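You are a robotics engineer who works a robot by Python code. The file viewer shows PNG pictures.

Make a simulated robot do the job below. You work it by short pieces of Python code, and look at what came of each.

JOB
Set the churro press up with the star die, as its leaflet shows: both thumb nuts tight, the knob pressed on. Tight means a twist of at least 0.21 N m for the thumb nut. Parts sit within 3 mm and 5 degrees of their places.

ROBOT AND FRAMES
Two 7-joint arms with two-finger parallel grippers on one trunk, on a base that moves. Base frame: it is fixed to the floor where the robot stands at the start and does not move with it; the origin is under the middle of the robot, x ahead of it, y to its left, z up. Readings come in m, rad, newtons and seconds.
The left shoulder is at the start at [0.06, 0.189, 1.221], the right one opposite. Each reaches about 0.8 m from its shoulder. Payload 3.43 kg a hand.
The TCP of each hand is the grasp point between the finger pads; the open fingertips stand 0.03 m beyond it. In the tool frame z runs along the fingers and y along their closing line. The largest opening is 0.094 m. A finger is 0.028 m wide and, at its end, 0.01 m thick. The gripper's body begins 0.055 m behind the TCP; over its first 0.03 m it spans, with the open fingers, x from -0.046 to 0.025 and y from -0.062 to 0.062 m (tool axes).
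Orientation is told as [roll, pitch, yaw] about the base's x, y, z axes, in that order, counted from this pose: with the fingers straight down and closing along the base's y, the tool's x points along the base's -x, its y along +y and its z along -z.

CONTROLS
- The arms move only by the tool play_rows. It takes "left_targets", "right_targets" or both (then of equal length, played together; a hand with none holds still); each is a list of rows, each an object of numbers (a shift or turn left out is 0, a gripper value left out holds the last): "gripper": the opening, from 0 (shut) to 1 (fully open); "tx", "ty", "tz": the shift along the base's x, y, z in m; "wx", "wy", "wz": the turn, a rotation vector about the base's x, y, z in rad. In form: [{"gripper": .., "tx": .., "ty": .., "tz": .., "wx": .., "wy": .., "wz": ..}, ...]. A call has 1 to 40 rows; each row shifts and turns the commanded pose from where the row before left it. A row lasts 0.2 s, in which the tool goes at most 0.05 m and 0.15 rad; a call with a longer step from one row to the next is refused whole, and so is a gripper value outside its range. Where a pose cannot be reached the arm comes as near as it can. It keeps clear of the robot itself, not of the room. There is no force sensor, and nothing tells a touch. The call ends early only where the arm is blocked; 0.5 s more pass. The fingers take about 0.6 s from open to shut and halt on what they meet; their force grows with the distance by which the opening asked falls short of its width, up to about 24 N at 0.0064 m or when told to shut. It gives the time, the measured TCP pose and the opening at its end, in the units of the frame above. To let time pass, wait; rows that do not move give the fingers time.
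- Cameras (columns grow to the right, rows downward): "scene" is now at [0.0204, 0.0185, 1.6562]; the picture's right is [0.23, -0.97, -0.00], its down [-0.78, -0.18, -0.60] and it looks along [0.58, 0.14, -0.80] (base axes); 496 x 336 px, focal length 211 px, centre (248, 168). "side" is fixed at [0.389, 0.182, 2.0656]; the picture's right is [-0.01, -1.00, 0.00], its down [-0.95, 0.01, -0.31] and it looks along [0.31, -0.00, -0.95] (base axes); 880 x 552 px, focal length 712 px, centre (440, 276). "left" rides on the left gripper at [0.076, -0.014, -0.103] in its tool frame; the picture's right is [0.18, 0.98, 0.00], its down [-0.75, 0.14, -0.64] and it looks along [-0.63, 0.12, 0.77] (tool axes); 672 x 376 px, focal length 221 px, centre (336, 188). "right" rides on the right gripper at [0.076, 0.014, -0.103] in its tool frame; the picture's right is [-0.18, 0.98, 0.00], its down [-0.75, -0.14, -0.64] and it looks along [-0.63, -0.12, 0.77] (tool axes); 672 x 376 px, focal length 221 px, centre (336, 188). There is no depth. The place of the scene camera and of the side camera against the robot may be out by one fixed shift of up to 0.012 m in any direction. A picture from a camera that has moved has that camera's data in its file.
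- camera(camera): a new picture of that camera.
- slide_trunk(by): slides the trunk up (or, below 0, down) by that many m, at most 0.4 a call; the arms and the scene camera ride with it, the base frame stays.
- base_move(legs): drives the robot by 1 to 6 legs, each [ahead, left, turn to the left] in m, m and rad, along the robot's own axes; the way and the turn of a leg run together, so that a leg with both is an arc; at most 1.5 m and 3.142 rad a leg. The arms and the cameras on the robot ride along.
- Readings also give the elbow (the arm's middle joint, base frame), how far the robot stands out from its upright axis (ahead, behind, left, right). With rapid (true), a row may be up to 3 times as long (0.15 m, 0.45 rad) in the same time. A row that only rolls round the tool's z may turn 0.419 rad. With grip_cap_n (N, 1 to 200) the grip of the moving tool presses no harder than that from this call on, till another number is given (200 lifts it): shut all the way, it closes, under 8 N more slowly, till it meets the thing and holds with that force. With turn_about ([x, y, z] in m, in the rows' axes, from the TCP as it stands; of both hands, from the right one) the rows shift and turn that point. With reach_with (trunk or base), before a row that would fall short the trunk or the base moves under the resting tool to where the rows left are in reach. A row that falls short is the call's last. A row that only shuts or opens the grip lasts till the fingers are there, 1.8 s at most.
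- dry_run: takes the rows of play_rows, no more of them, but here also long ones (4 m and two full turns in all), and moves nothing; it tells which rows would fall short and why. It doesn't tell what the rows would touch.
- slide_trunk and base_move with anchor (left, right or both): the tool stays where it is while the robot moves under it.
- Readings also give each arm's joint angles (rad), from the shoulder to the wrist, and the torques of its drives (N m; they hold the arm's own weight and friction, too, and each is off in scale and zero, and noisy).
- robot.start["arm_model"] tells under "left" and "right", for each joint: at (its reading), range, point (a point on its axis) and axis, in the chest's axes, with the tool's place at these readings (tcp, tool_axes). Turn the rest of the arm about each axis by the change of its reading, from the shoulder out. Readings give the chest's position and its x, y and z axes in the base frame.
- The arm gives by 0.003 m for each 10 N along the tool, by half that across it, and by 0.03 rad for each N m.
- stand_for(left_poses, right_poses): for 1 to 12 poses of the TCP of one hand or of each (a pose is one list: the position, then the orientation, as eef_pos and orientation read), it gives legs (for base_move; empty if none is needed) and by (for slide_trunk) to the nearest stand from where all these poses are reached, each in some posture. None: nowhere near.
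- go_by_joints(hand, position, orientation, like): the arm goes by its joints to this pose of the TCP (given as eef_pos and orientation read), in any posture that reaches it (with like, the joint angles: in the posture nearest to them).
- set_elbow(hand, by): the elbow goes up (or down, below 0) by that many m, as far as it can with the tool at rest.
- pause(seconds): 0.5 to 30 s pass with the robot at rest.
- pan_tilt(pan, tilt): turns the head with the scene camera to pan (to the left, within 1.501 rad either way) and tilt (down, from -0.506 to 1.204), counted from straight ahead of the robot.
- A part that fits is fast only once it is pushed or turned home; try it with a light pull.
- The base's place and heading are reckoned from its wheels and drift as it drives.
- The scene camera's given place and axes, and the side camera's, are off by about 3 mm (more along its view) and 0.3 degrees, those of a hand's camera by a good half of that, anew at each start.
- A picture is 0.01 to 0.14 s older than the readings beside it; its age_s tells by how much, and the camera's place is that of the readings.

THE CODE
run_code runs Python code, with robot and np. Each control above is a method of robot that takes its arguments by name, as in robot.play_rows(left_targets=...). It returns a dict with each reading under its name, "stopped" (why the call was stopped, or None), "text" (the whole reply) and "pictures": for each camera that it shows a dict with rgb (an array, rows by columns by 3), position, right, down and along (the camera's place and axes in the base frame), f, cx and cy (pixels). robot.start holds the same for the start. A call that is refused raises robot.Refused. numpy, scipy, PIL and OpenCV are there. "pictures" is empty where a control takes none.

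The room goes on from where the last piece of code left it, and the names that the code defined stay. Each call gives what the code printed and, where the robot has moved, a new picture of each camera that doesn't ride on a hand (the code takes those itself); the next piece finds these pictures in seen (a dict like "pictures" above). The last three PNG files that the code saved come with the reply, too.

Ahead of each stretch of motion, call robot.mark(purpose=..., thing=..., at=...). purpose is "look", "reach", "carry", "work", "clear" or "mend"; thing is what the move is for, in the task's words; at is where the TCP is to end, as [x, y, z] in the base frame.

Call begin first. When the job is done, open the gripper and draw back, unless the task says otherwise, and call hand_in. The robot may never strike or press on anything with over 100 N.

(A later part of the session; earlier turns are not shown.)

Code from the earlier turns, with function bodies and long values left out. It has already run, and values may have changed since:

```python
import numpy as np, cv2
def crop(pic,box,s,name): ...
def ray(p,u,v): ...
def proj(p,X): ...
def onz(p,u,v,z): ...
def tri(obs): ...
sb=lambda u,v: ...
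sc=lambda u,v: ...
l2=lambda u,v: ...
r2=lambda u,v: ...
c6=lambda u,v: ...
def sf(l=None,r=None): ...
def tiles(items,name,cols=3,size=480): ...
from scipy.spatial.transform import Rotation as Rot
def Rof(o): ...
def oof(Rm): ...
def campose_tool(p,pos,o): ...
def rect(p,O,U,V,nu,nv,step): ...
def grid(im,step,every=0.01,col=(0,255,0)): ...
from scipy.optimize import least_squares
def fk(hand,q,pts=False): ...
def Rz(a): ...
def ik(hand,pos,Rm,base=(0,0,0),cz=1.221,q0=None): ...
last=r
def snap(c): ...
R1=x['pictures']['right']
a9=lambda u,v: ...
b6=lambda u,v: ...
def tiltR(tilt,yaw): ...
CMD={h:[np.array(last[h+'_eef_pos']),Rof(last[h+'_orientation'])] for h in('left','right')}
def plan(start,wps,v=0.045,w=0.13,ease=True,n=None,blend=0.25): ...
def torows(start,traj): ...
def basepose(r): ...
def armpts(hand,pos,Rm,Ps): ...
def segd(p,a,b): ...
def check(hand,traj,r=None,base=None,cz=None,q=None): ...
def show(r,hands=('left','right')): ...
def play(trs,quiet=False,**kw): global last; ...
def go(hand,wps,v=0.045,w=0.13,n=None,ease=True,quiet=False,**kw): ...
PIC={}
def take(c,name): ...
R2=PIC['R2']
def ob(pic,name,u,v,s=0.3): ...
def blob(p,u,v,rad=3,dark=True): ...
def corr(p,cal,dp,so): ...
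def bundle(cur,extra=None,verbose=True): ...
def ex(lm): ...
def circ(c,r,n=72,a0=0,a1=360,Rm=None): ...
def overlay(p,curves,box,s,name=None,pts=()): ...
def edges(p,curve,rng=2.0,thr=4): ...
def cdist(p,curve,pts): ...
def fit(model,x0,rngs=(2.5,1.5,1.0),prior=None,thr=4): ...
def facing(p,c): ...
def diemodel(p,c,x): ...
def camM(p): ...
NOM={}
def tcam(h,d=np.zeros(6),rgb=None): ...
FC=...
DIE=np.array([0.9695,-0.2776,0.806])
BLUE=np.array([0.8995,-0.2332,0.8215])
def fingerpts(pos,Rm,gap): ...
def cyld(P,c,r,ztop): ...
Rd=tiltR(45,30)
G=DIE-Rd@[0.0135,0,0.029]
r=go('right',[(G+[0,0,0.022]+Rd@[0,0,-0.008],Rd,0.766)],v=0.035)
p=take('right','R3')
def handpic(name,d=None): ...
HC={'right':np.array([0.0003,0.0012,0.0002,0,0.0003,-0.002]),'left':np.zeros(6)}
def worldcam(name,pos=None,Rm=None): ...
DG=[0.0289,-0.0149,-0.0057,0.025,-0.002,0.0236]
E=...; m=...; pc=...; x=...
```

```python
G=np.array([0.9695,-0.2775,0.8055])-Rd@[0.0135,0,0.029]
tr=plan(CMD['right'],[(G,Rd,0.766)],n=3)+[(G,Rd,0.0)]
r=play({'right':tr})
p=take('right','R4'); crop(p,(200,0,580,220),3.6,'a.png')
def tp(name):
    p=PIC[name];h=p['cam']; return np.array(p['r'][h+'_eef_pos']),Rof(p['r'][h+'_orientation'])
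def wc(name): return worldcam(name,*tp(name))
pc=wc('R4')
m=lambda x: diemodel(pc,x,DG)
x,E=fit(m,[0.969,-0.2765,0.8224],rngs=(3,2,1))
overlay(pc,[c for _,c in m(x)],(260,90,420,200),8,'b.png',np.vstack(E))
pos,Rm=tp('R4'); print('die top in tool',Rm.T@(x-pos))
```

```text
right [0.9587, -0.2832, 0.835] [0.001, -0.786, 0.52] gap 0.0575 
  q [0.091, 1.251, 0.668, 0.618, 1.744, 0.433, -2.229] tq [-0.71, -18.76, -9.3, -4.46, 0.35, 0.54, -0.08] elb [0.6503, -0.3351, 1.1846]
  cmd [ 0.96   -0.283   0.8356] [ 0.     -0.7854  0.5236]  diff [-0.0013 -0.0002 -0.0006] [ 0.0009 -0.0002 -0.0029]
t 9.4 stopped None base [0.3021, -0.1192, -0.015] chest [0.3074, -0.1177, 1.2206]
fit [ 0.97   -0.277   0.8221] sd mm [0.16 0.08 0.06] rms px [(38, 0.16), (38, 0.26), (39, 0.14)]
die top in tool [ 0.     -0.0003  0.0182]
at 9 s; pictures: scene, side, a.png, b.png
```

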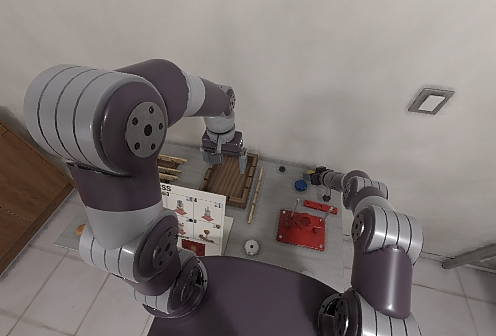

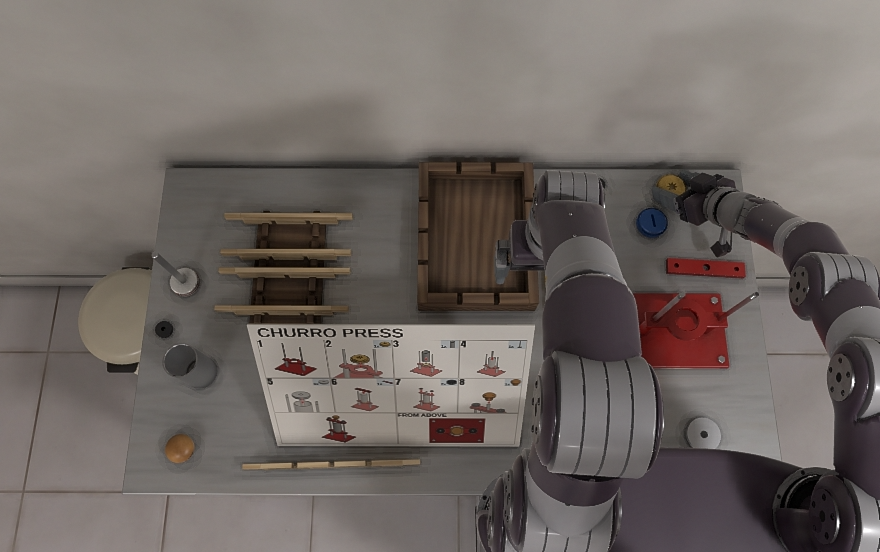

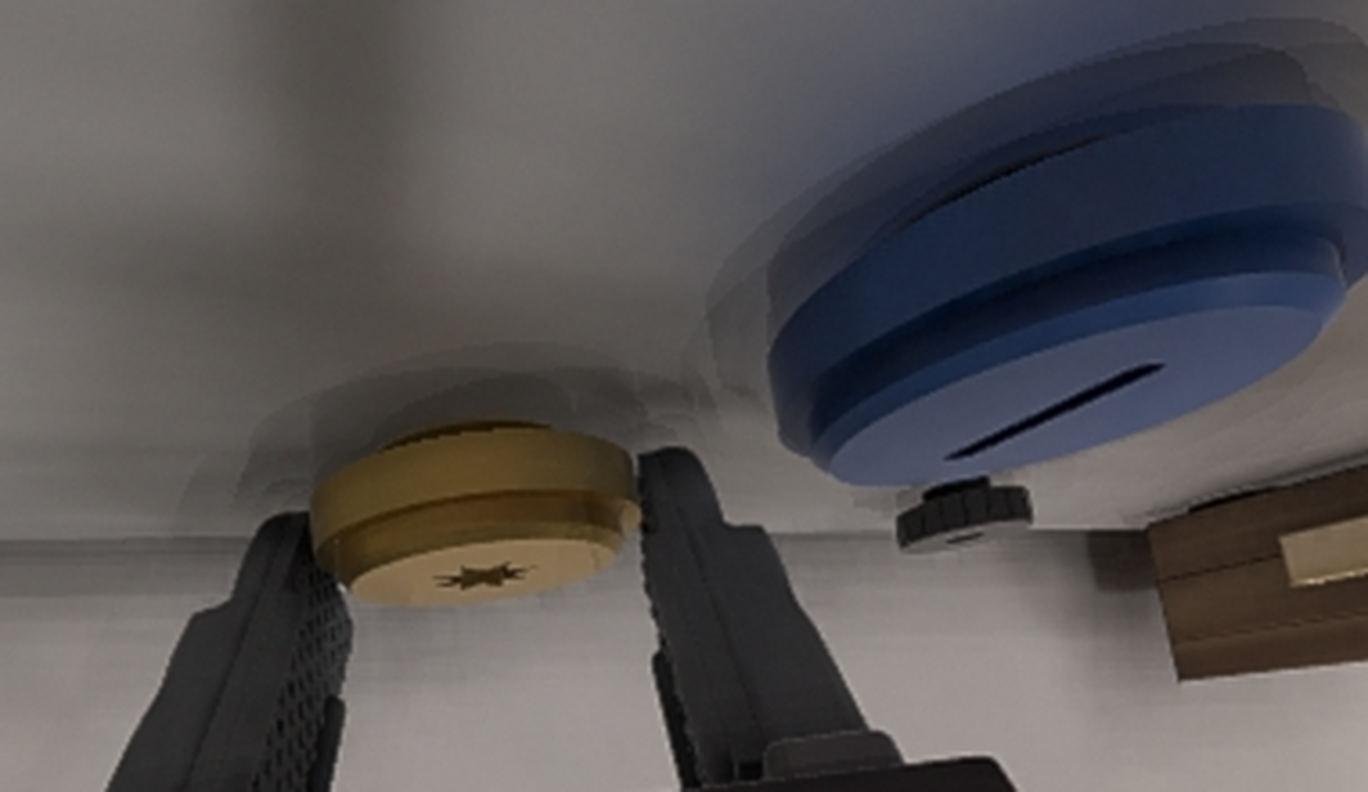

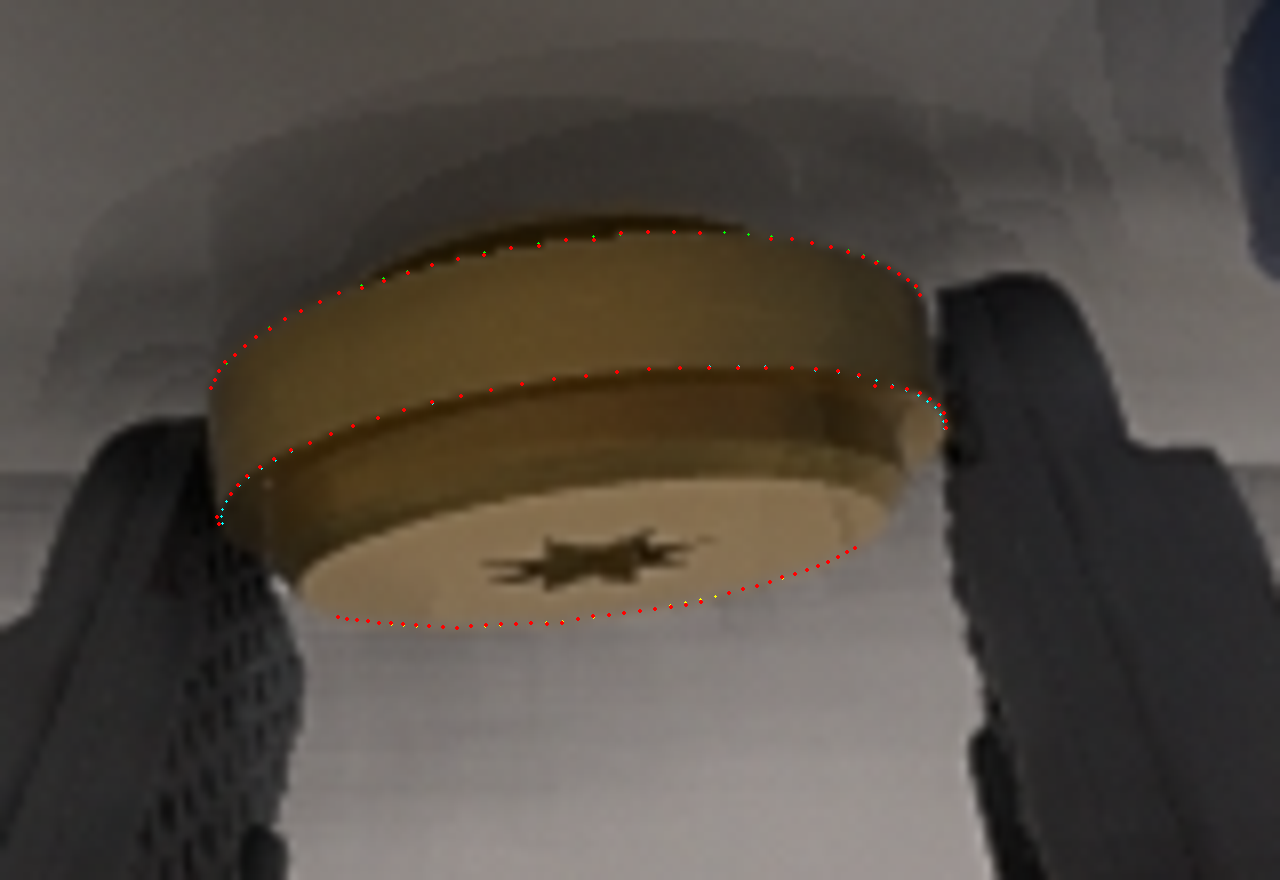

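```python
DIEINTOOL=Rm.T@(x-pos)
RING=np.array([0.6865,-0.2505,0.881])
Rp=tiltR(45,-1)
def dieTCP(top,Rm): return np.array(top)-Rm@DIEINTOOL
Hp=dieTCP(RING+[-0.012,0,0.015+0.045],Rp)
wps=[(G+[-0.01,-0.005,0.09],Rd),((0.87,-0.27,1.11),tiltR(35,12)),((0.69,-0.251,1.125),tiltR(33,0)),((0.668,-0.251,1.03),tiltR(42,-1)),(Hp,Rp)]
tr=plan(CMD['right'],wps); q=check('right',tr)
print(robot.dry_run(right_targets=torows(CMD['right'],tr+[(dieTCP(RING+[0,0,0.015],Rp),Rp,None)]))['text'])
```

```text
[ 0.957 -0.284  0.86 ] [ 0.09  1.16  0.7   0.68  1.73  0.43 -2.22] err 0.000 0.00 rod 0.045 fore elb [ 0.65 -0.34  1.21] minz 0.849
[ 0.952 -0.286  0.903] [ 0.1   0.98  0.76  0.8   1.72  0.44 -2.22] err 0.000 0.00 rod 0.069 fore elb [ 0.64 -0.34  1.25] minz 0.893
[ 0.941 -0.286  0.945] [ 0.09  0.79  0.8   0.94  1.73  0.4  -2.19] err 0.000 0.00 rod 0.088 fore elb [ 0.63 -0.33  1.29] minz 0.938
[ 0.924 -0.282  0.986] [ 0.06  0.62  0.8   1.11  1.73  0.33 -2.12] err 0.000 0.00 rod 0.075 cam elb [ 0.62 -0.33  1.34] minz 0.983
[ 0.906 -0.278  1.026] [ 0.03  0.49  0.73  1.31  1.69  0.25 -2.  ] err 0.000 0.00 rod 0.056 cam elb [ 0.6  -0.32  1.38] minz 1.029
[ 0.886 -0.274  1.062] [-0.01  0.43  0.56  1.53  1.61  0.18 -1.84] err 0.000 0.00 rod 0.056 cam elb [ 0.58 -0.31  1.42] minz 1.070
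[ 0.859 -0.27   1.089] [-0.05  0.41  0.35  1.78  1.53  0.11 -1.68] err 0.000 0.00 rod 0.069 cam elb [ 0.56 -0.3   1.46] minz 1.102
[ 0.826 -0.266  1.108] [-0.08  0.28  0.36  1.9   1.57  0.06 -1.65] err 0.000 0.00 rod 0.083 cam elb [ 0.53 -0.3   1.48] minz 1.122
[ 0.786 -0.261  1.117] [-0.12  0.08  0.52  1.95  1.61  0.   -1.61] err 0.000 0.00 rod 0.100 cam elb [ 0.49 -0.29  1.49] minz 1.132
[ 0.743 -0.257  1.121] [-0.18 -0.13  0.66  2.02  1.63 -0.06 -1.55] err 0.000 0.00 rod 0.109 body elb [ 0.45 -0.29  1.5 ] minz 1.137
[ 0.705 -0.253  1.116] [-0.24 -0.3   0.8   2.07  1.64 -0.12 -1.46] err 0.000 0.00 rod 0.109 body elb [ 0.42 -0.29  1.5 ] minz 1.133
[ 0.683 -0.251  1.09 ] [-0.3  -0.31  0.87  2.16  0.72 -0.26 -0.47] err 0.000 0.00 rod 0.094 body elb [ 0.43 -0.29  1.49] minz 1.100
[ 0.673 -0.251  1.048] [-0.33 -0.31  1.11  2.11  0.47 -0.48 -0.17] err 0.000 0.00 rod 0.067 body elb [ 0.45 -0.28  1.46] minz 1.049
[ 0.666 -0.251  1.004] [-0.36 -0.24  1.3   2.    0.4  -0.68 -0.04] err 0.000 0.00 rod 0.041 body elb [ 0.48 -0.27  1.42] minz 0.999
[ 0.663 -0.25   0.969] [-0.38 -0.13  1.43  1.87  0.37 -0.81  0.02] err 0.000 0.00 rod 0.027 body elb [ 0.5  -0.26  1.39] minz 0.961
[ 0.662 -0.25   0.954] [-0.39 -0.08  1.48  1.81  0.37 -0.85  0.04] err 0.000 0.00 rod 0.029 body elb [ 0.5  -0.25  1.37] minz 0.944
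every row is in reach
at 9 s; pictures: scene, side
```

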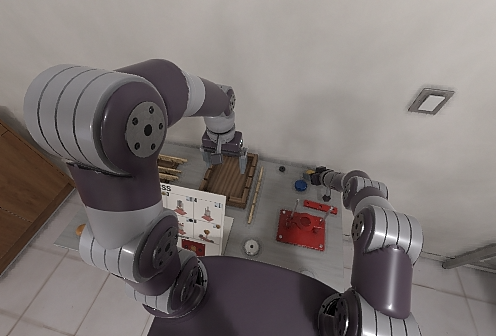

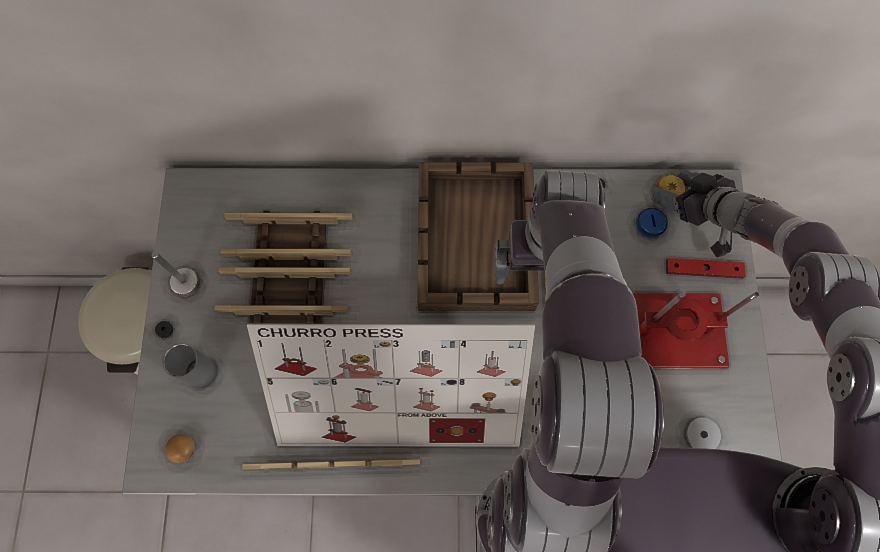

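```python
Hp=dieTCP(RING+[-0.02,0,0.015+0.05],Rp)
wps=[(G+[-0.008,-0.003,0.08],tiltR(42,26)),((0.88,-0.265,1.10),tiltR(24,6)),((0.76,-0.253,1.125),tiltR(22,8)),((0.665,-0.251,1.10),tiltR(30,4)),((0.65,-0.251,1.02),tiltR(41,0)),(Hp,Rp)]
tr=plan(CMD['right'],wps); q=check('right',tr)
d=robot.dry_run(right_targets=torows(CMD['right'],tr))['text']; print(d)
if d.startswith('every row'):
    robot.mark(purpose='carry',thing='star die',at=dieTCP(RING+[0,0,0.015],Rp).tolist())
    r=play({'right':tr})
    p=take('right','R5'); crop(p,(0,0,672,376),2,'a.png')
    p=take('left','L5'); crop(p,(0,0,240,110),6,'b.png')
```

```text
[ 0.958 -0.284  0.859] [ 0.08  1.15  0.69  0.69  1.73  0.41 -2.2 ] err 0.000 0.00 rod 0.045 fore elb [ 0.65 -0.34  1.21] minz 0.851
[ 0.952 -0.285  0.903] [ 0.07  0.97  0.73  0.84  1.72  0.36 -2.16] err 0.000 0.00 rod 0.071 fore elb [ 0.65 -0.33  1.26] minz 0.899
[ 0.941 -0.283  0.944] [ 0.04  0.82  0.67  1.05  1.67  0.29 -2.03] err 0.000 0.00 rod 0.091 cam elb [ 0.64 -0.32  1.31] minz 0.948
[ 0.925 -0.278  0.985] [ 0.01  0.76  0.47  1.32  1.52  0.21 -1.8 ] err 0.000 0.00 rod 0.075 cam elb [ 0.63 -0.31  1.36] minz 0.998
[ 0.909 -0.273  1.026] [-0.03  0.8   0.11  1.63  1.04  0.15 -1.23] err 0.000 0.00 rod 0.068 cam elb [ 0.62 -0.3   1.4 ] minz 1.048
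[ 0.892 -0.269  1.064] [-0.06  0.73 -0.    1.72  0.29  0.22 -0.38] err 0.000 0.00 rod 0.086 cam elb [ 0.6  -0.3   1.43] minz 1.095
[ 0.866 -0.264  1.093] [-0.1   0.64 -0.02  1.79  0.03  0.32 -0.05] err 0.000 0.00 rod 0.106 cam elb [ 0.58 -0.29  1.46] minz 1.131
[ 0.83 -0.26  1.11] [-0.11  0.52 -0.01  1.93  0.03  0.31 -0.05] err 0.000 0.00 rod 0.115 cam elb [ 0.55 -0.29  1.48] minz 1.149
[ 0.788 -0.256  1.118] [-0.13  0.39  0.01  2.08  0.02  0.27 -0.03] err 0.000 0.00 rod 0.124 cam elb [ 0.52 -0.29  1.5 ] minz 1.159
[ 0.745 -0.253  1.118] [-0.16  0.28  0.05  2.24 -0.04  0.18  0.05] err 0.000 0.00 rod 0.115 body elb [ 0.49 -0.29  1.51] minz 1.158
[ 0.703 -0.252  1.11 ] [-0.2  -0.16  0.63  2.11 -0.41  0.1   0.49] err 0.000 0.00 rod 0.107 body elb [ 0.44 -0.29  1.5 ] minz 1.142
[ 0.67  -0.251  1.09 ] [-0.25 -0.31  0.82  2.18 -2.26  0.11  2.41] err 0.000 0.00 rod 0.101 body elb [ 0.42 -0.29  1.49] minz 1.113
[ 0.656 -0.251  1.052] [-0.32 -0.31  1.02  2.2  -2.72  0.41  2.97] err 0.000 0.00 rod 0.079 body elb [ 0.44 -0.28  1.47] minz 1.062
[ 0.651 -0.251  1.009] [-0.41 -0.31  1.31  2.03 -2.62  0.61  3.  ] err 0.005 0.03 rod 0.052 body elb [ 0.46 -0.27  1.43] minz 1.007
[ 0.653 -0.25   0.974] [-0.45 -0.31  1.56  1.81 -2.58  0.68  3.  ] err 0.007 0.05 rod 0.037 body elb [ 0.47 -0.26  1.39] minz 0.966
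[ 0.654 -0.25   0.959] [-0.46 -0.31  1.66  1.71 -2.56  0.7   3.  ] err 0.008 0.06 rod 0.037 body elb [ 0.47 -0.26  1.37] minz 0.949
right hand would fall short: row 12, 15 (row 12: joint 2 at its end (1 is at the shoulder); short by 0.016 m and 0.035 rad; another posture of the arm reaches the last pose; with reach_with the robot looks for a place from which the rows are in reach)
at 9 s; pictures: scene, side
```

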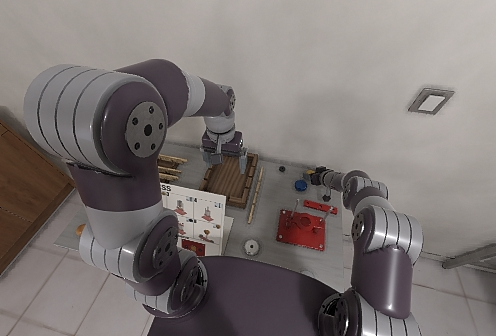

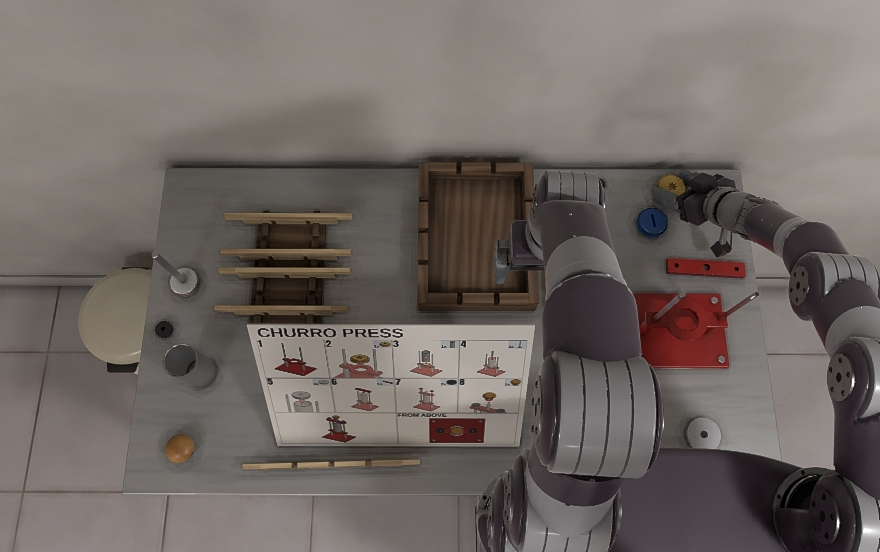

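```python
def planeyaw(hand,p,r=None):
    (bx,by,h),cz=basepose(r or last); s=np.array([bx,by,0])+Rz(h)@[0.059,0.189 if hand=='left' else -0.189,0]
    return np.degrees(np.arctan2(p[1]-s[1],p[0]-s[0]))
def ip(p,tilt): return (p,tiltR(tilt,planeyaw('right',p)))
Hp=dieTCP(RING+[-0.015,0,0.015+0.05],Rp)
wps=[(G+[-0.008,-0.003,0.08],tiltR(42,26)),ip((0.89,-0.265,1.09),25),ip((0.77,-0.253,1.125),28),ip((0.68,-0.251,1.10),35),((0.66,-0.251,1.02),tiltR(42,5)),(Hp,Rp)]
tr=plan(CMD['right'],wps); q=check('right',tr)
d=robot.dry_run(right_targets=torows(CMD['right'],tr))['text']; print(d)
if d.startswith('every row') and abs(q[4])<1:
    robot.mark(purpose='carry',thing='star die',at=dieTCP(RING+[0,0,0.015],Rp).tolist())
    r=play({'right':tr})
    p=take('right','R5'); crop(p,(0,0,672,376),2,'a.png')
    p=take('left','L5'); crop(p,(0,0,240,110),6,'b.png')
```

```text
[ 0.958 -0.284  0.859] [ 0.08  1.16  0.69  0.69  1.73  0.41 -2.2 ] err 0.000 0.00 rod 0.045 fore elb [ 0.65 -0.34  1.21] minz 0.851
[ 0.952 -0.285  0.901] [ 0.07  0.98  0.72  0.84  1.72  0.37 -2.16] err 0.000 0.00 rod 0.071 fore elb [ 0.65 -0.33  1.26] minz 0.897
[ 0.942 -0.283  0.942] [ 0.04  0.83  0.67  1.03  1.67  0.29 -2.04] err 0.000 0.00 rod 0.093 cam elb [ 0.64 -0.32  1.3 ] minz 0.946
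[ 0.928 -0.278  0.983] [ 0.01  0.77  0.48  1.3   1.54  0.2  -1.81] err 0.000 0.00 rod 0.077 cam elb [ 0.64 -0.31  1.35] minz 0.995
[ 0.914 -0.273  1.023] [-0.03  0.83  0.08  1.62  1.04  0.14 -1.2 ] err 0.000 0.00 rod 0.072 cam elb [ 0.63 -0.3   1.4 ] minz 1.044
[ 0.897 -0.268  1.06 ] [-0.07  0.76 -0.01  1.71  0.22  0.21 -0.29] err 0.000 0.00 rod 0.087 cam elb [ 0.61 -0.29  1.43] minz 1.090
[ 0.871 -0.264  1.087] [-0.1   0.66 -0.02  1.8   0.    0.27 -0.  ] err 0.000 0.00 rod 0.102 cam elb [ 0.58 -0.29  1.45] minz 1.122
[ 0.836 -0.26   1.106] [-0.11  0.52 -0.    1.95  0.01  0.21 -0.01] err 0.000 0.00 rod 0.105 cam elb [ 0.55 -0.29  1.48] minz 1.138
[ 0.795 -0.256  1.116] [-0.13  0.39  0.02  2.11  0.02  0.14 -0.02] err 0.000 0.00 rod 0.113 cam elb [ 0.52 -0.29  1.5 ] minz 1.147
[ 0.754 -0.253  1.118] [-0.15  0.25  0.1   2.26  0.09  0.02 -0.1 ] err 0.000 0.00 rod 0.110 body elb [ 0.49 -0.29  1.51] minz 1.144
[ 0.713 -0.252  1.109] [-0.17  0.16  0.16  2.42 -0.02 -0.17  0.01] err 0.000 0.00 rod 0.099 body elb [ 0.47 -0.29  1.52] minz 1.128
[ 0.683 -0.251  1.087] [-0.19  0.13  0.27  2.54  0.02 -0.42 -0.01] err 0.000 0.00 rod 0.087 body elb [ 0.48 -0.29  1.51] minz 1.099
[ 0.668 -0.251  1.05 ] [-0.25  0.22  0.43  2.54  0.1  -0.74  0.01] err 0.000 0.00 rod 0.067 body elb [ 0.52 -0.27  1.48] minz 1.053
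[ 0.66  -0.251  1.008] [-0.31  0.37  0.61  2.45  0.18 -1.03  0.07] err 0.000 0.00 rod 0.044 body elb [ 0.56 -0.25  1.43] minz 1.004
[ 0.659 -0.25   0.974] [-0.37  0.5   0.71  2.33  0.26 -1.16  0.15] err 0.000 0.00 rod 0.030 body elb [ 0.59 -0.23  1.38] minz 0.965
[ 0.659 -0.25   0.959] [-0.4   0.56  0.75  2.28  0.3  -1.21  0.18] err 0.000 0.00 rod 0.032 body elb [ 0.59 -0.22  1.36] minz 0.949
every row is in reach
right [0.6555, -0.2497, 0.9592] [0.002, -0.786, -0.017] gap 0.0575 
  q [-0.394, 0.323, 1.011, 2.133, 0.314, -1.093, 0.141] tq [-0.2, -10.68, -6.98, -0.89, 0.26, -1.43, -0.04] elb [0.5573, -0.2242, 1.3716]
  cmd [ 0.6586 -0.25    0.9589] [-0.     -0.7854 -0.0175]  diff [-0.0031  0.0003  0.0003] [ 0.0014 -0.0006  0.0019]
t 13.2 stopped None base [0.302, -0.1192, -0.015] chest [0.3064, -0.117, 1.2173]
at 13 s; pictures: scene, side, a.png, b.png
```

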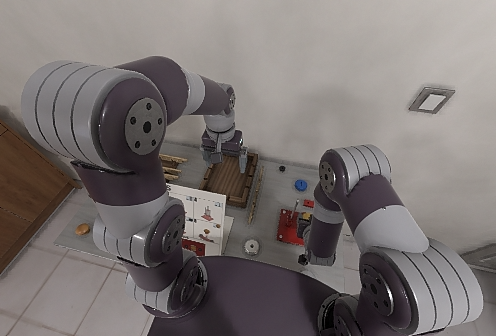

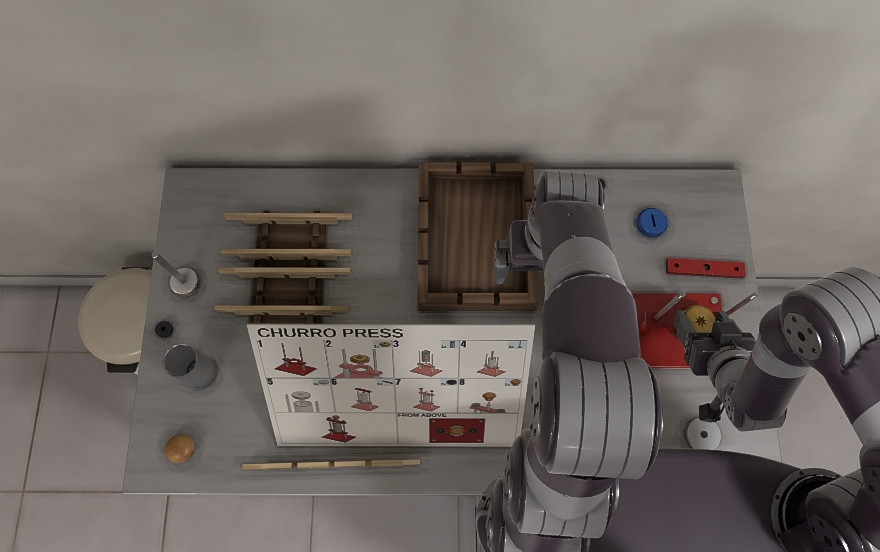

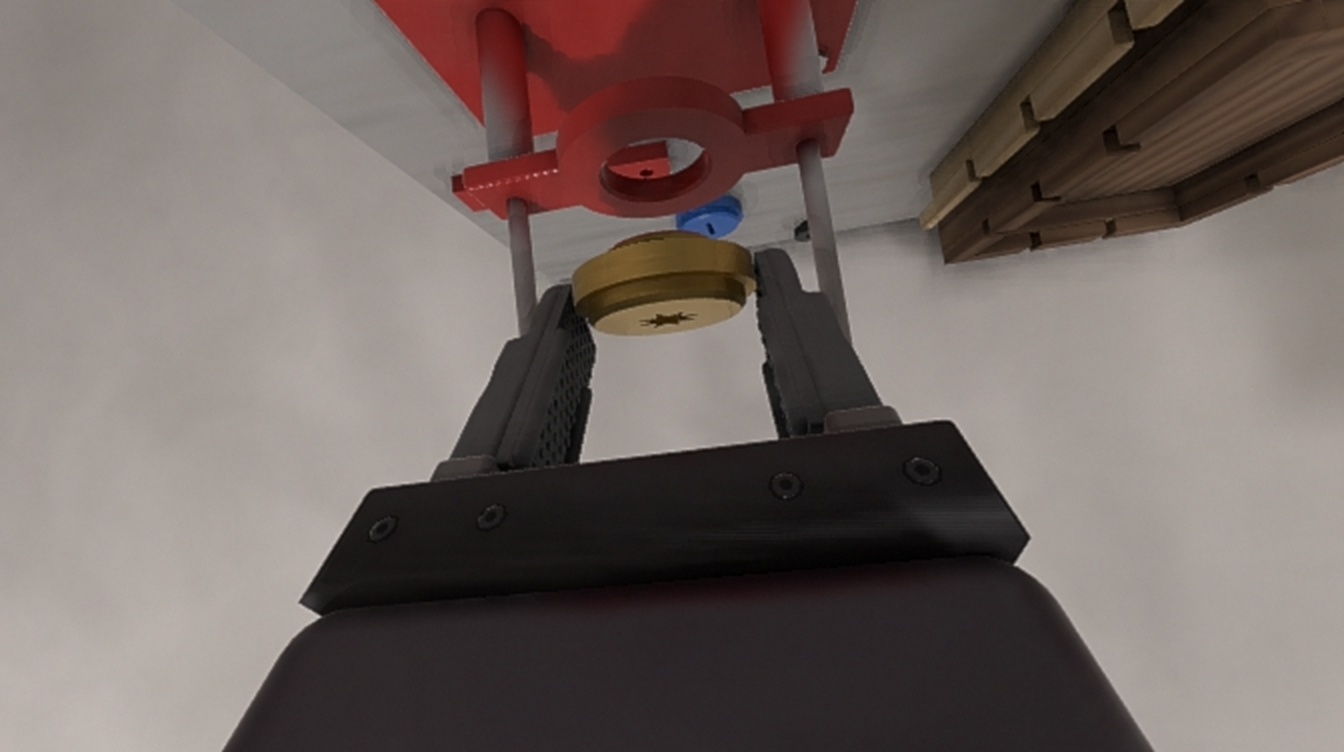

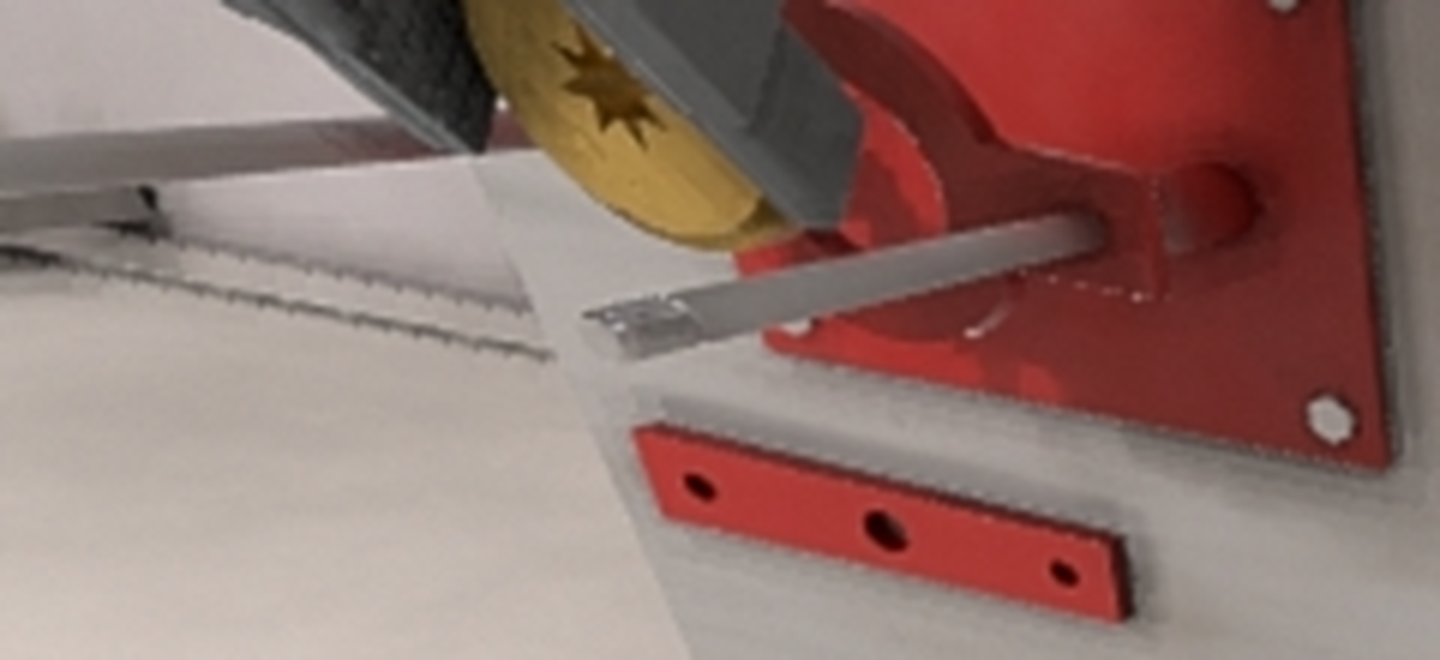

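```python
def sil(p,c,r,z0,z1,n=20,side=(1,-1),ax=None):
    """silhouette lines of an upright cylinder"""
    d=p['position'][:2]-np.array(c[:2]); D=np.linalg.norm(d); a=np.arctan2(d[1],d[0]); b=np.arccos(min(r/D,1)); out=[]
    for s in side:
        q=np.array(c[:2])+r*np.array([np.cos(a+s*b),np.sin(a+s*b)])
        out.append((p,np.array([[q[0],q[1],z] for z in np.linspace(z0,z1,n)])))
    return out
def rodxy(x,s): return np.array(x[:2])+s*x[7]*np.array([-np.sin(x[3]),np.cos(x[3])])
# x: cx cy ztop yaw rh ro th halfspan rrod
p5=wc('R5')
def stand5(p,x):
    c=np.array(x[:3]); a=facing(p,c)
    o=[(p,circ(c,x[4],60)),(p,circ(c,x[5],30,a+125,a+235)),(p,circ(c-[0,0,x[6]],x[5],30,a-55,a+55)),(p,circ(c,x[5],30,a-50,a+50)),(p,circ(c-[0,0,x[6]],x[4],20,a+130,a+230))]
    for s in(1,-1): o+=sil(p,rodxy(x,s),x[8],x[2]+0.006,x[2]+0.05,20)
    return o
x0=np.array([0.6865,-0.2505,0.881,-0.015,0.02,0.035,0.008,0.0565,0.004])
overlay(p5,[c for _,c in stand5(p5,x0)],(215,20,440,180),6,'a.png')
x,E=fit(lambda x:stand5(p5,x),x0,rngs=(3,2,1.2),prior=lambda x:np.r_[(x[7]-0.056)/0.0003,(x[3]+0.015)/0.02])
overlay(p5,[c for _,c in stand5(p5,x)],(215,20,440,180),6,'b.png',np.vstack(E))
XS=x
xd,E=fit(lambda x: diemodel(p5,x,DG),tp('R5')[0]+tp('R5')[1]@DIEINTOOL,rngs=(2,1))
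print('die in tool',tp('R5')[1].T@(xd-tp('R5')[0]),DIEINTOOL)
```

```text
fit [ 0.6875 -0.2502  0.8788 -0.0068  0.0176  0.0338  0.0052  0.056   0.0039] sd mm [0.86 0.12 0.55 4.62 0.15 0.24 0.24 0.3  0.03] rms px [(14, 0.69), (17, 0.43), (27, 0.5), (7, 0.32), (20, 0.28), (20, 0.2), (20, 0.16), (19, 0.29)]
fit [ 0.6685 -0.2502  0.946 ] sd mm [0.17 0.06 0.06] rms px [(36, 0.28), (39, 0.23), (40, 0.09)]
die in tool [ 0.0002 -0.0003  0.0186] [ 0.     -0.0003  0.0182]
at 13 s; pictures: a.png, b.png
```

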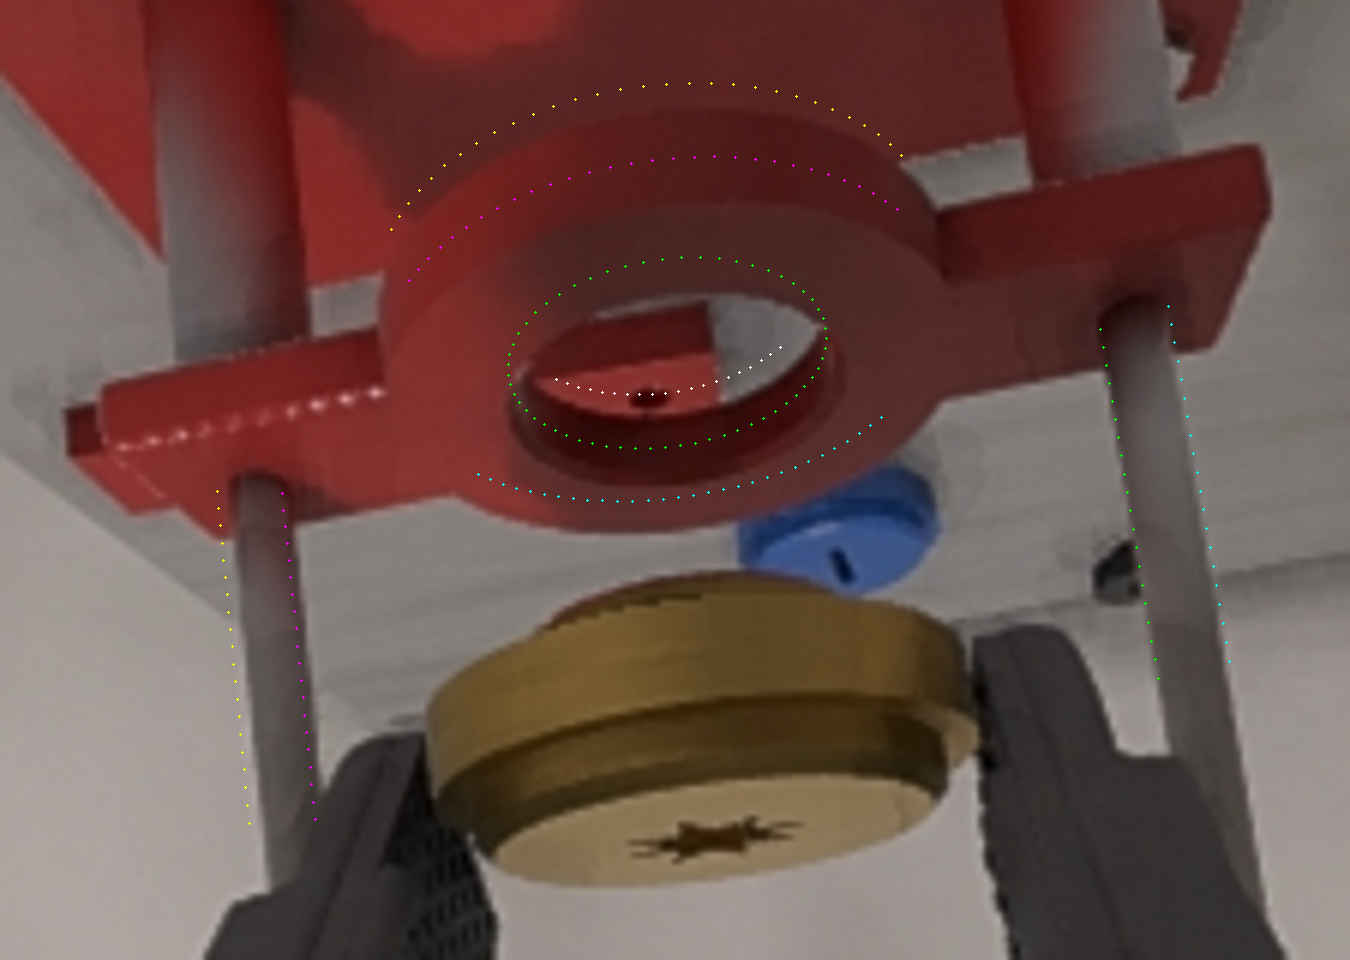

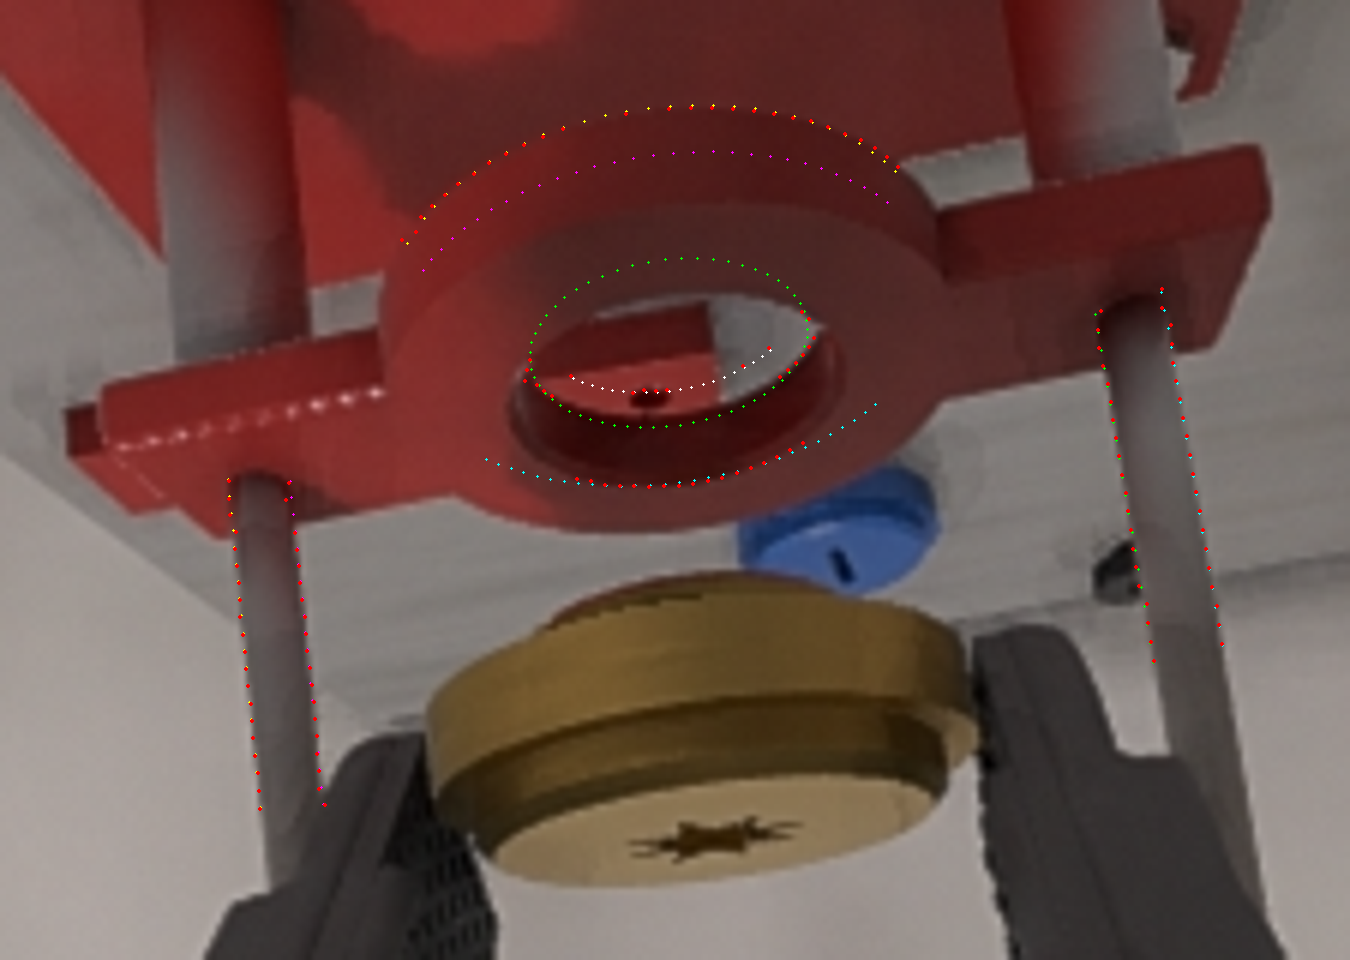

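```python
def stand5(p,x):
    c=np.array(x[:3]); a=facing(p,c)
    o=[(p,circ(c,x[4],60)),(p,circ(c,x[5],30,a+135,a+225)),(p,circ(c-[0,0,x[6]],x[5],30,a-55,a+55)),(p,circ(c,x[5],30,a-50,a+50)),(p,circ(c-[0,0,x[6]],x[9],20,a+130,a+230))]
    for s in(1,-1): o+=sil(p,rodxy(x,s),x[8],x[2]+0.006,x[2]+0.045,20)
    return o
x0=np.array([0.6875,-0.2502,0.8855,-0.01,0.021,0.036,0.010,0.056,0.004,0.0195])
x,E=fit(lambda x:stand5(p5,x),x0,rngs=(2,1.5,1.0),prior=lambda x:np.r_[(x[7]-0.056)/0.0002,(x[3]+0.015)/0.02])
overlay(p5,[c for _,c in stand5(p5,x)],(215,20,440,180),6,'a.png',np.vstack(E))
XS=x
p1=wc('R1')
def standtop(p,x):
    c=np.array(x[:3]); o=[(p,circ(c,XS[4],40))]
    for s in(1,-1): o+=sil(p,rodxy(np.r_[x[:4],XS[4:]],s),XS[8],x[2]+0.06,x[2]+0.135,20)
    return o
x1,E=fit(lambda x:standtop(p1,x),XS[:4],rngs=(1.5,1.0),prior=lambda x:(x[2]-XS[2])/0.0005)
overlay(p1,[c for _,c in standtop(p1,x1)],(285,50,405,160),9,'b.png',np.vstack(E))
```

```text
fit [ 0.6877 -0.2501  0.8855 -0.0159  0.0214  0.0357  0.0101  0.056   0.0039  0.0204] sd mm [0.57 0.07 0.33 2.52 0.09 0.14 0.07 0.2  0.03 0.16] rms px [(55, 0.15), (30, 0.17), (29, 0.14), (30, 0.15), (20, 0.06), (20, 0.19), (20, 0.14), (20, 0.12), (20, 0.22)]
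fit [ 0.6874 -0.2505  0.8835  0.0202] sd mm [0.23 0.2  0.87 9.82] rms px [(37, 0.4), (14, 0.1), (17, 0.29), (16, 0.37), (17, 0.2)]
at 13 s; pictures: a.png, b.png
```

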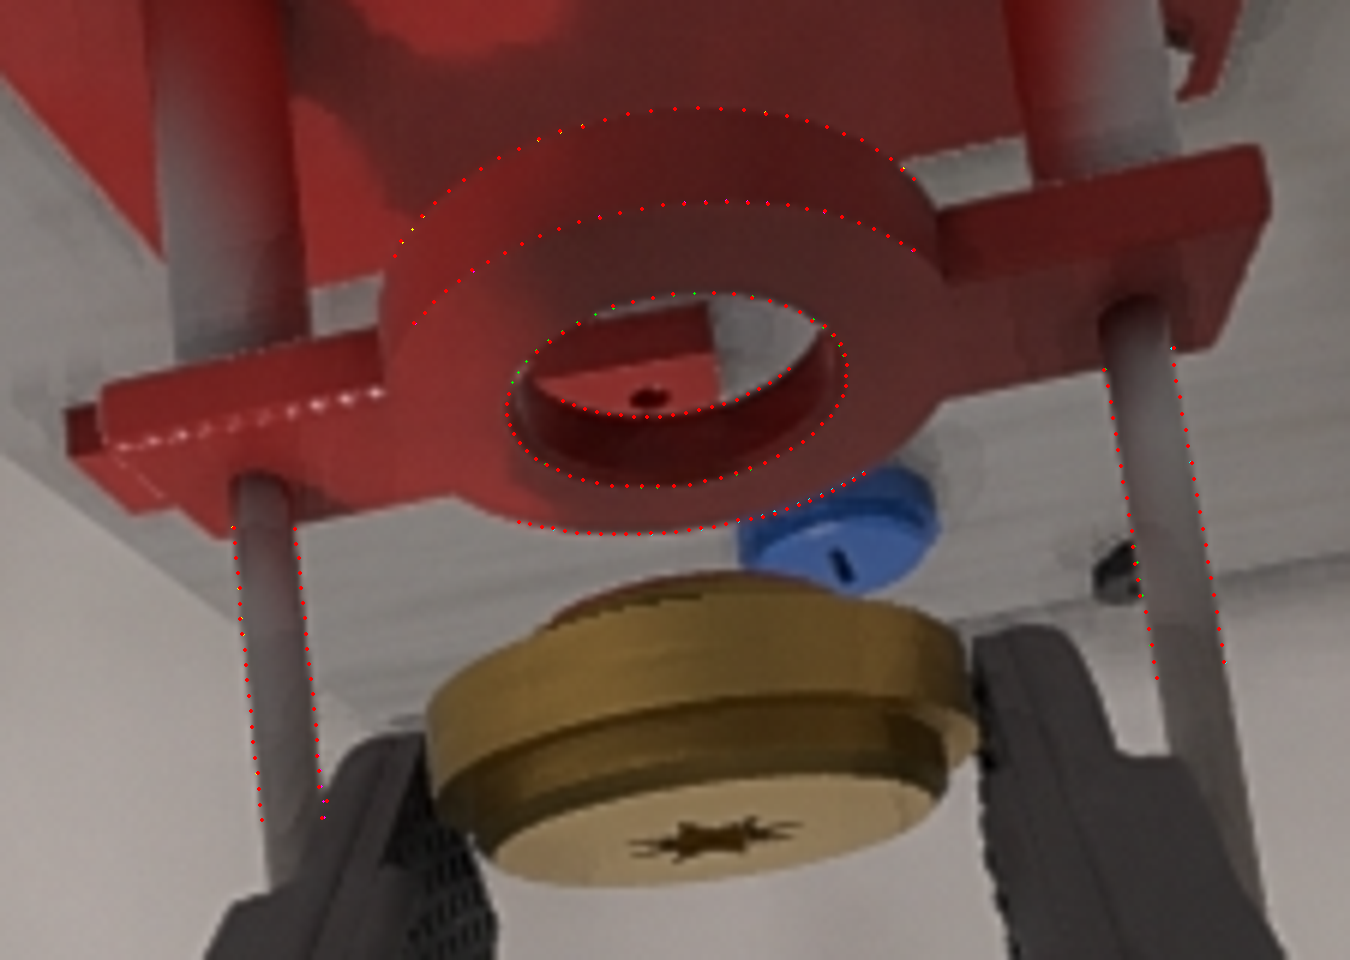

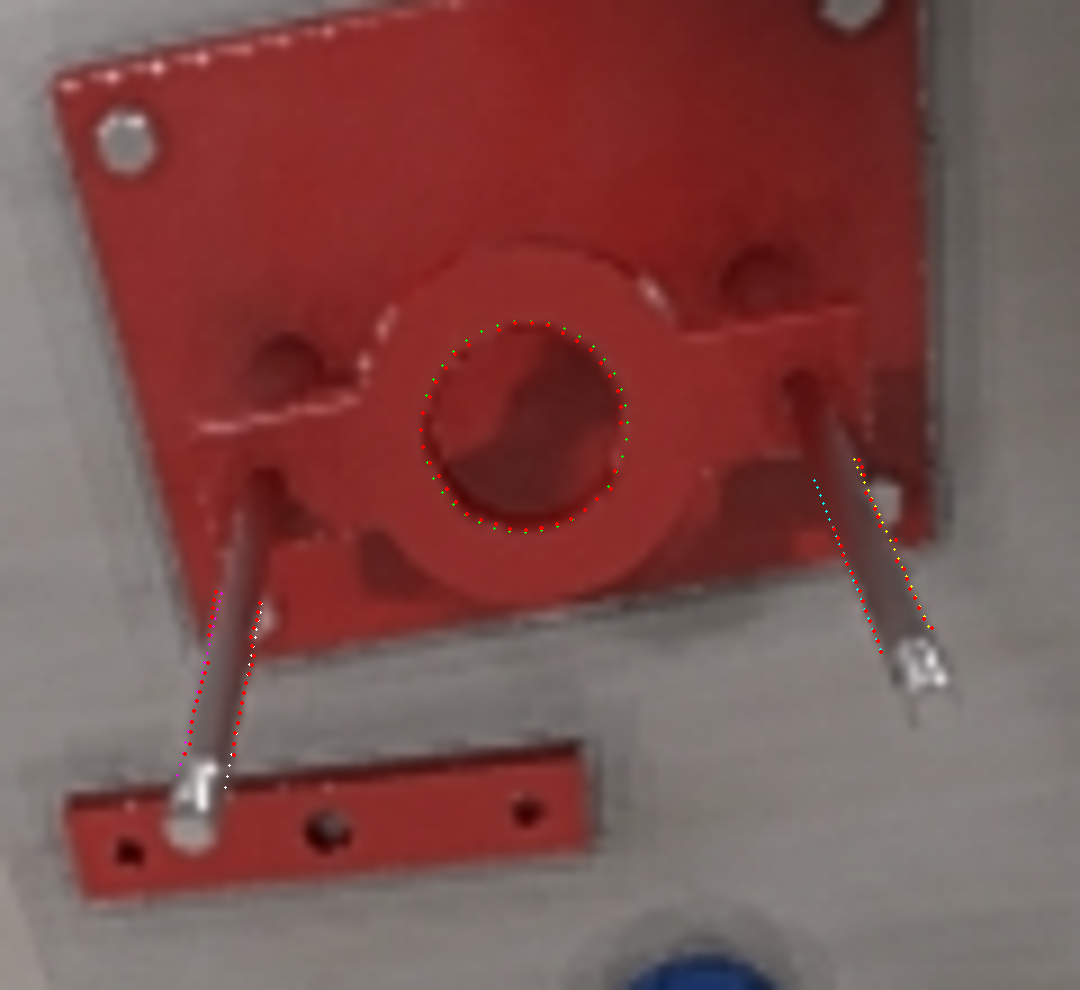

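```python
RING=XS[:3].copy(); DIEINTOOL=tp('R5')[1].T@(xd-tp('R5')[0])
T=dieTCP(RING+[0.001,0,0.027],Rp)
r=go('right',[(T+[-0.002,0,0.012],Rp),(T,Rp)],v=0.02)
p=take('right','R6'); p6=wc('R6')
def stand6(p,x):
    x=np.r_[x[:4],XS[4:]]; c=np.array(x[:3]); a=facing(p,c)
    o=[(p,circ(c,x[4],30,a-55,a+55)),(p,circ(c-[0,0,x[6]],x[5],30,a-60,a+60)),(p,circ(c,x[5],30,a-55,a+55))]
    for s in(1,-1): o+=sil(p,rodxy(x,s),x[8],x[2]+0.003,x[2]+0.014,10); o+=sil(p,rodxy(x,s),0.008,x[2]-0.055,x[2]-0.02,20)
    return o
x,E=fit(lambda x:stand6(p6,x),XS[:4],rngs=(3,1.5,1.0),prior=lambda x:(x[3]-XS[3])/0.003)
xd,E2=fit(lambda x: diemodel(p6,x,DG),tp('R6')[0]+tp('R6')[1]@DIEINTOOL,rngs=(2,1))
overlay(p6,[c for _,c in stand6(p6,x)+diemodel(p6,xd,DG)],(215,50,455,200),6,'a.png',np.vstack(E+E2))
print('ring-die',x[:3]-xd)
```

```text
right [0.6762, -0.2488, 0.9277] [0.004, -0.786, -0.017] gap 0.0575 
  q [-0.354, 0.456, 1.031, 1.981, 0.281, -1.096, 0.129] tq [0.29, -12.23, -6.89, -0.52, 0.14, -1.2, -0.08] elb [0.5775, -0.2278, 1.3402]
  cmd [ 0.6757 -0.2495  0.9258] [-0.     -0.7854 -0.0175]  diff [0.0005 0.0007 0.0019] [ 0.0028 -0.0007  0.0033]
t 14.3 stopped None base [0.3021, -0.1192, -0.015] chest [0.3068, -0.1169, 1.2172]
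fit [ 0.6865 -0.2514  0.8875  0.0842] sd mm [0.1  0.08 0.01 4.52] rms px [(10, 0.45), (12, 0.5), (7, 0.43), (10, 0.49), (8, 0.36), (20, 0.45), (12, 0.92), (8, 0.29), (7, 0.35), (10, 1.03), (2, 0.25)]
fit [ 0.6891 -0.2493  0.9145] sd mm [0.06 0.05 0.  ] rms px [(40, 0.19), (39, 0.24), (40, 0.1)]
ring-die [-0.0027 -0.0021 -0.027 ]
at 14 s; pictures: scene, side, a.png
```

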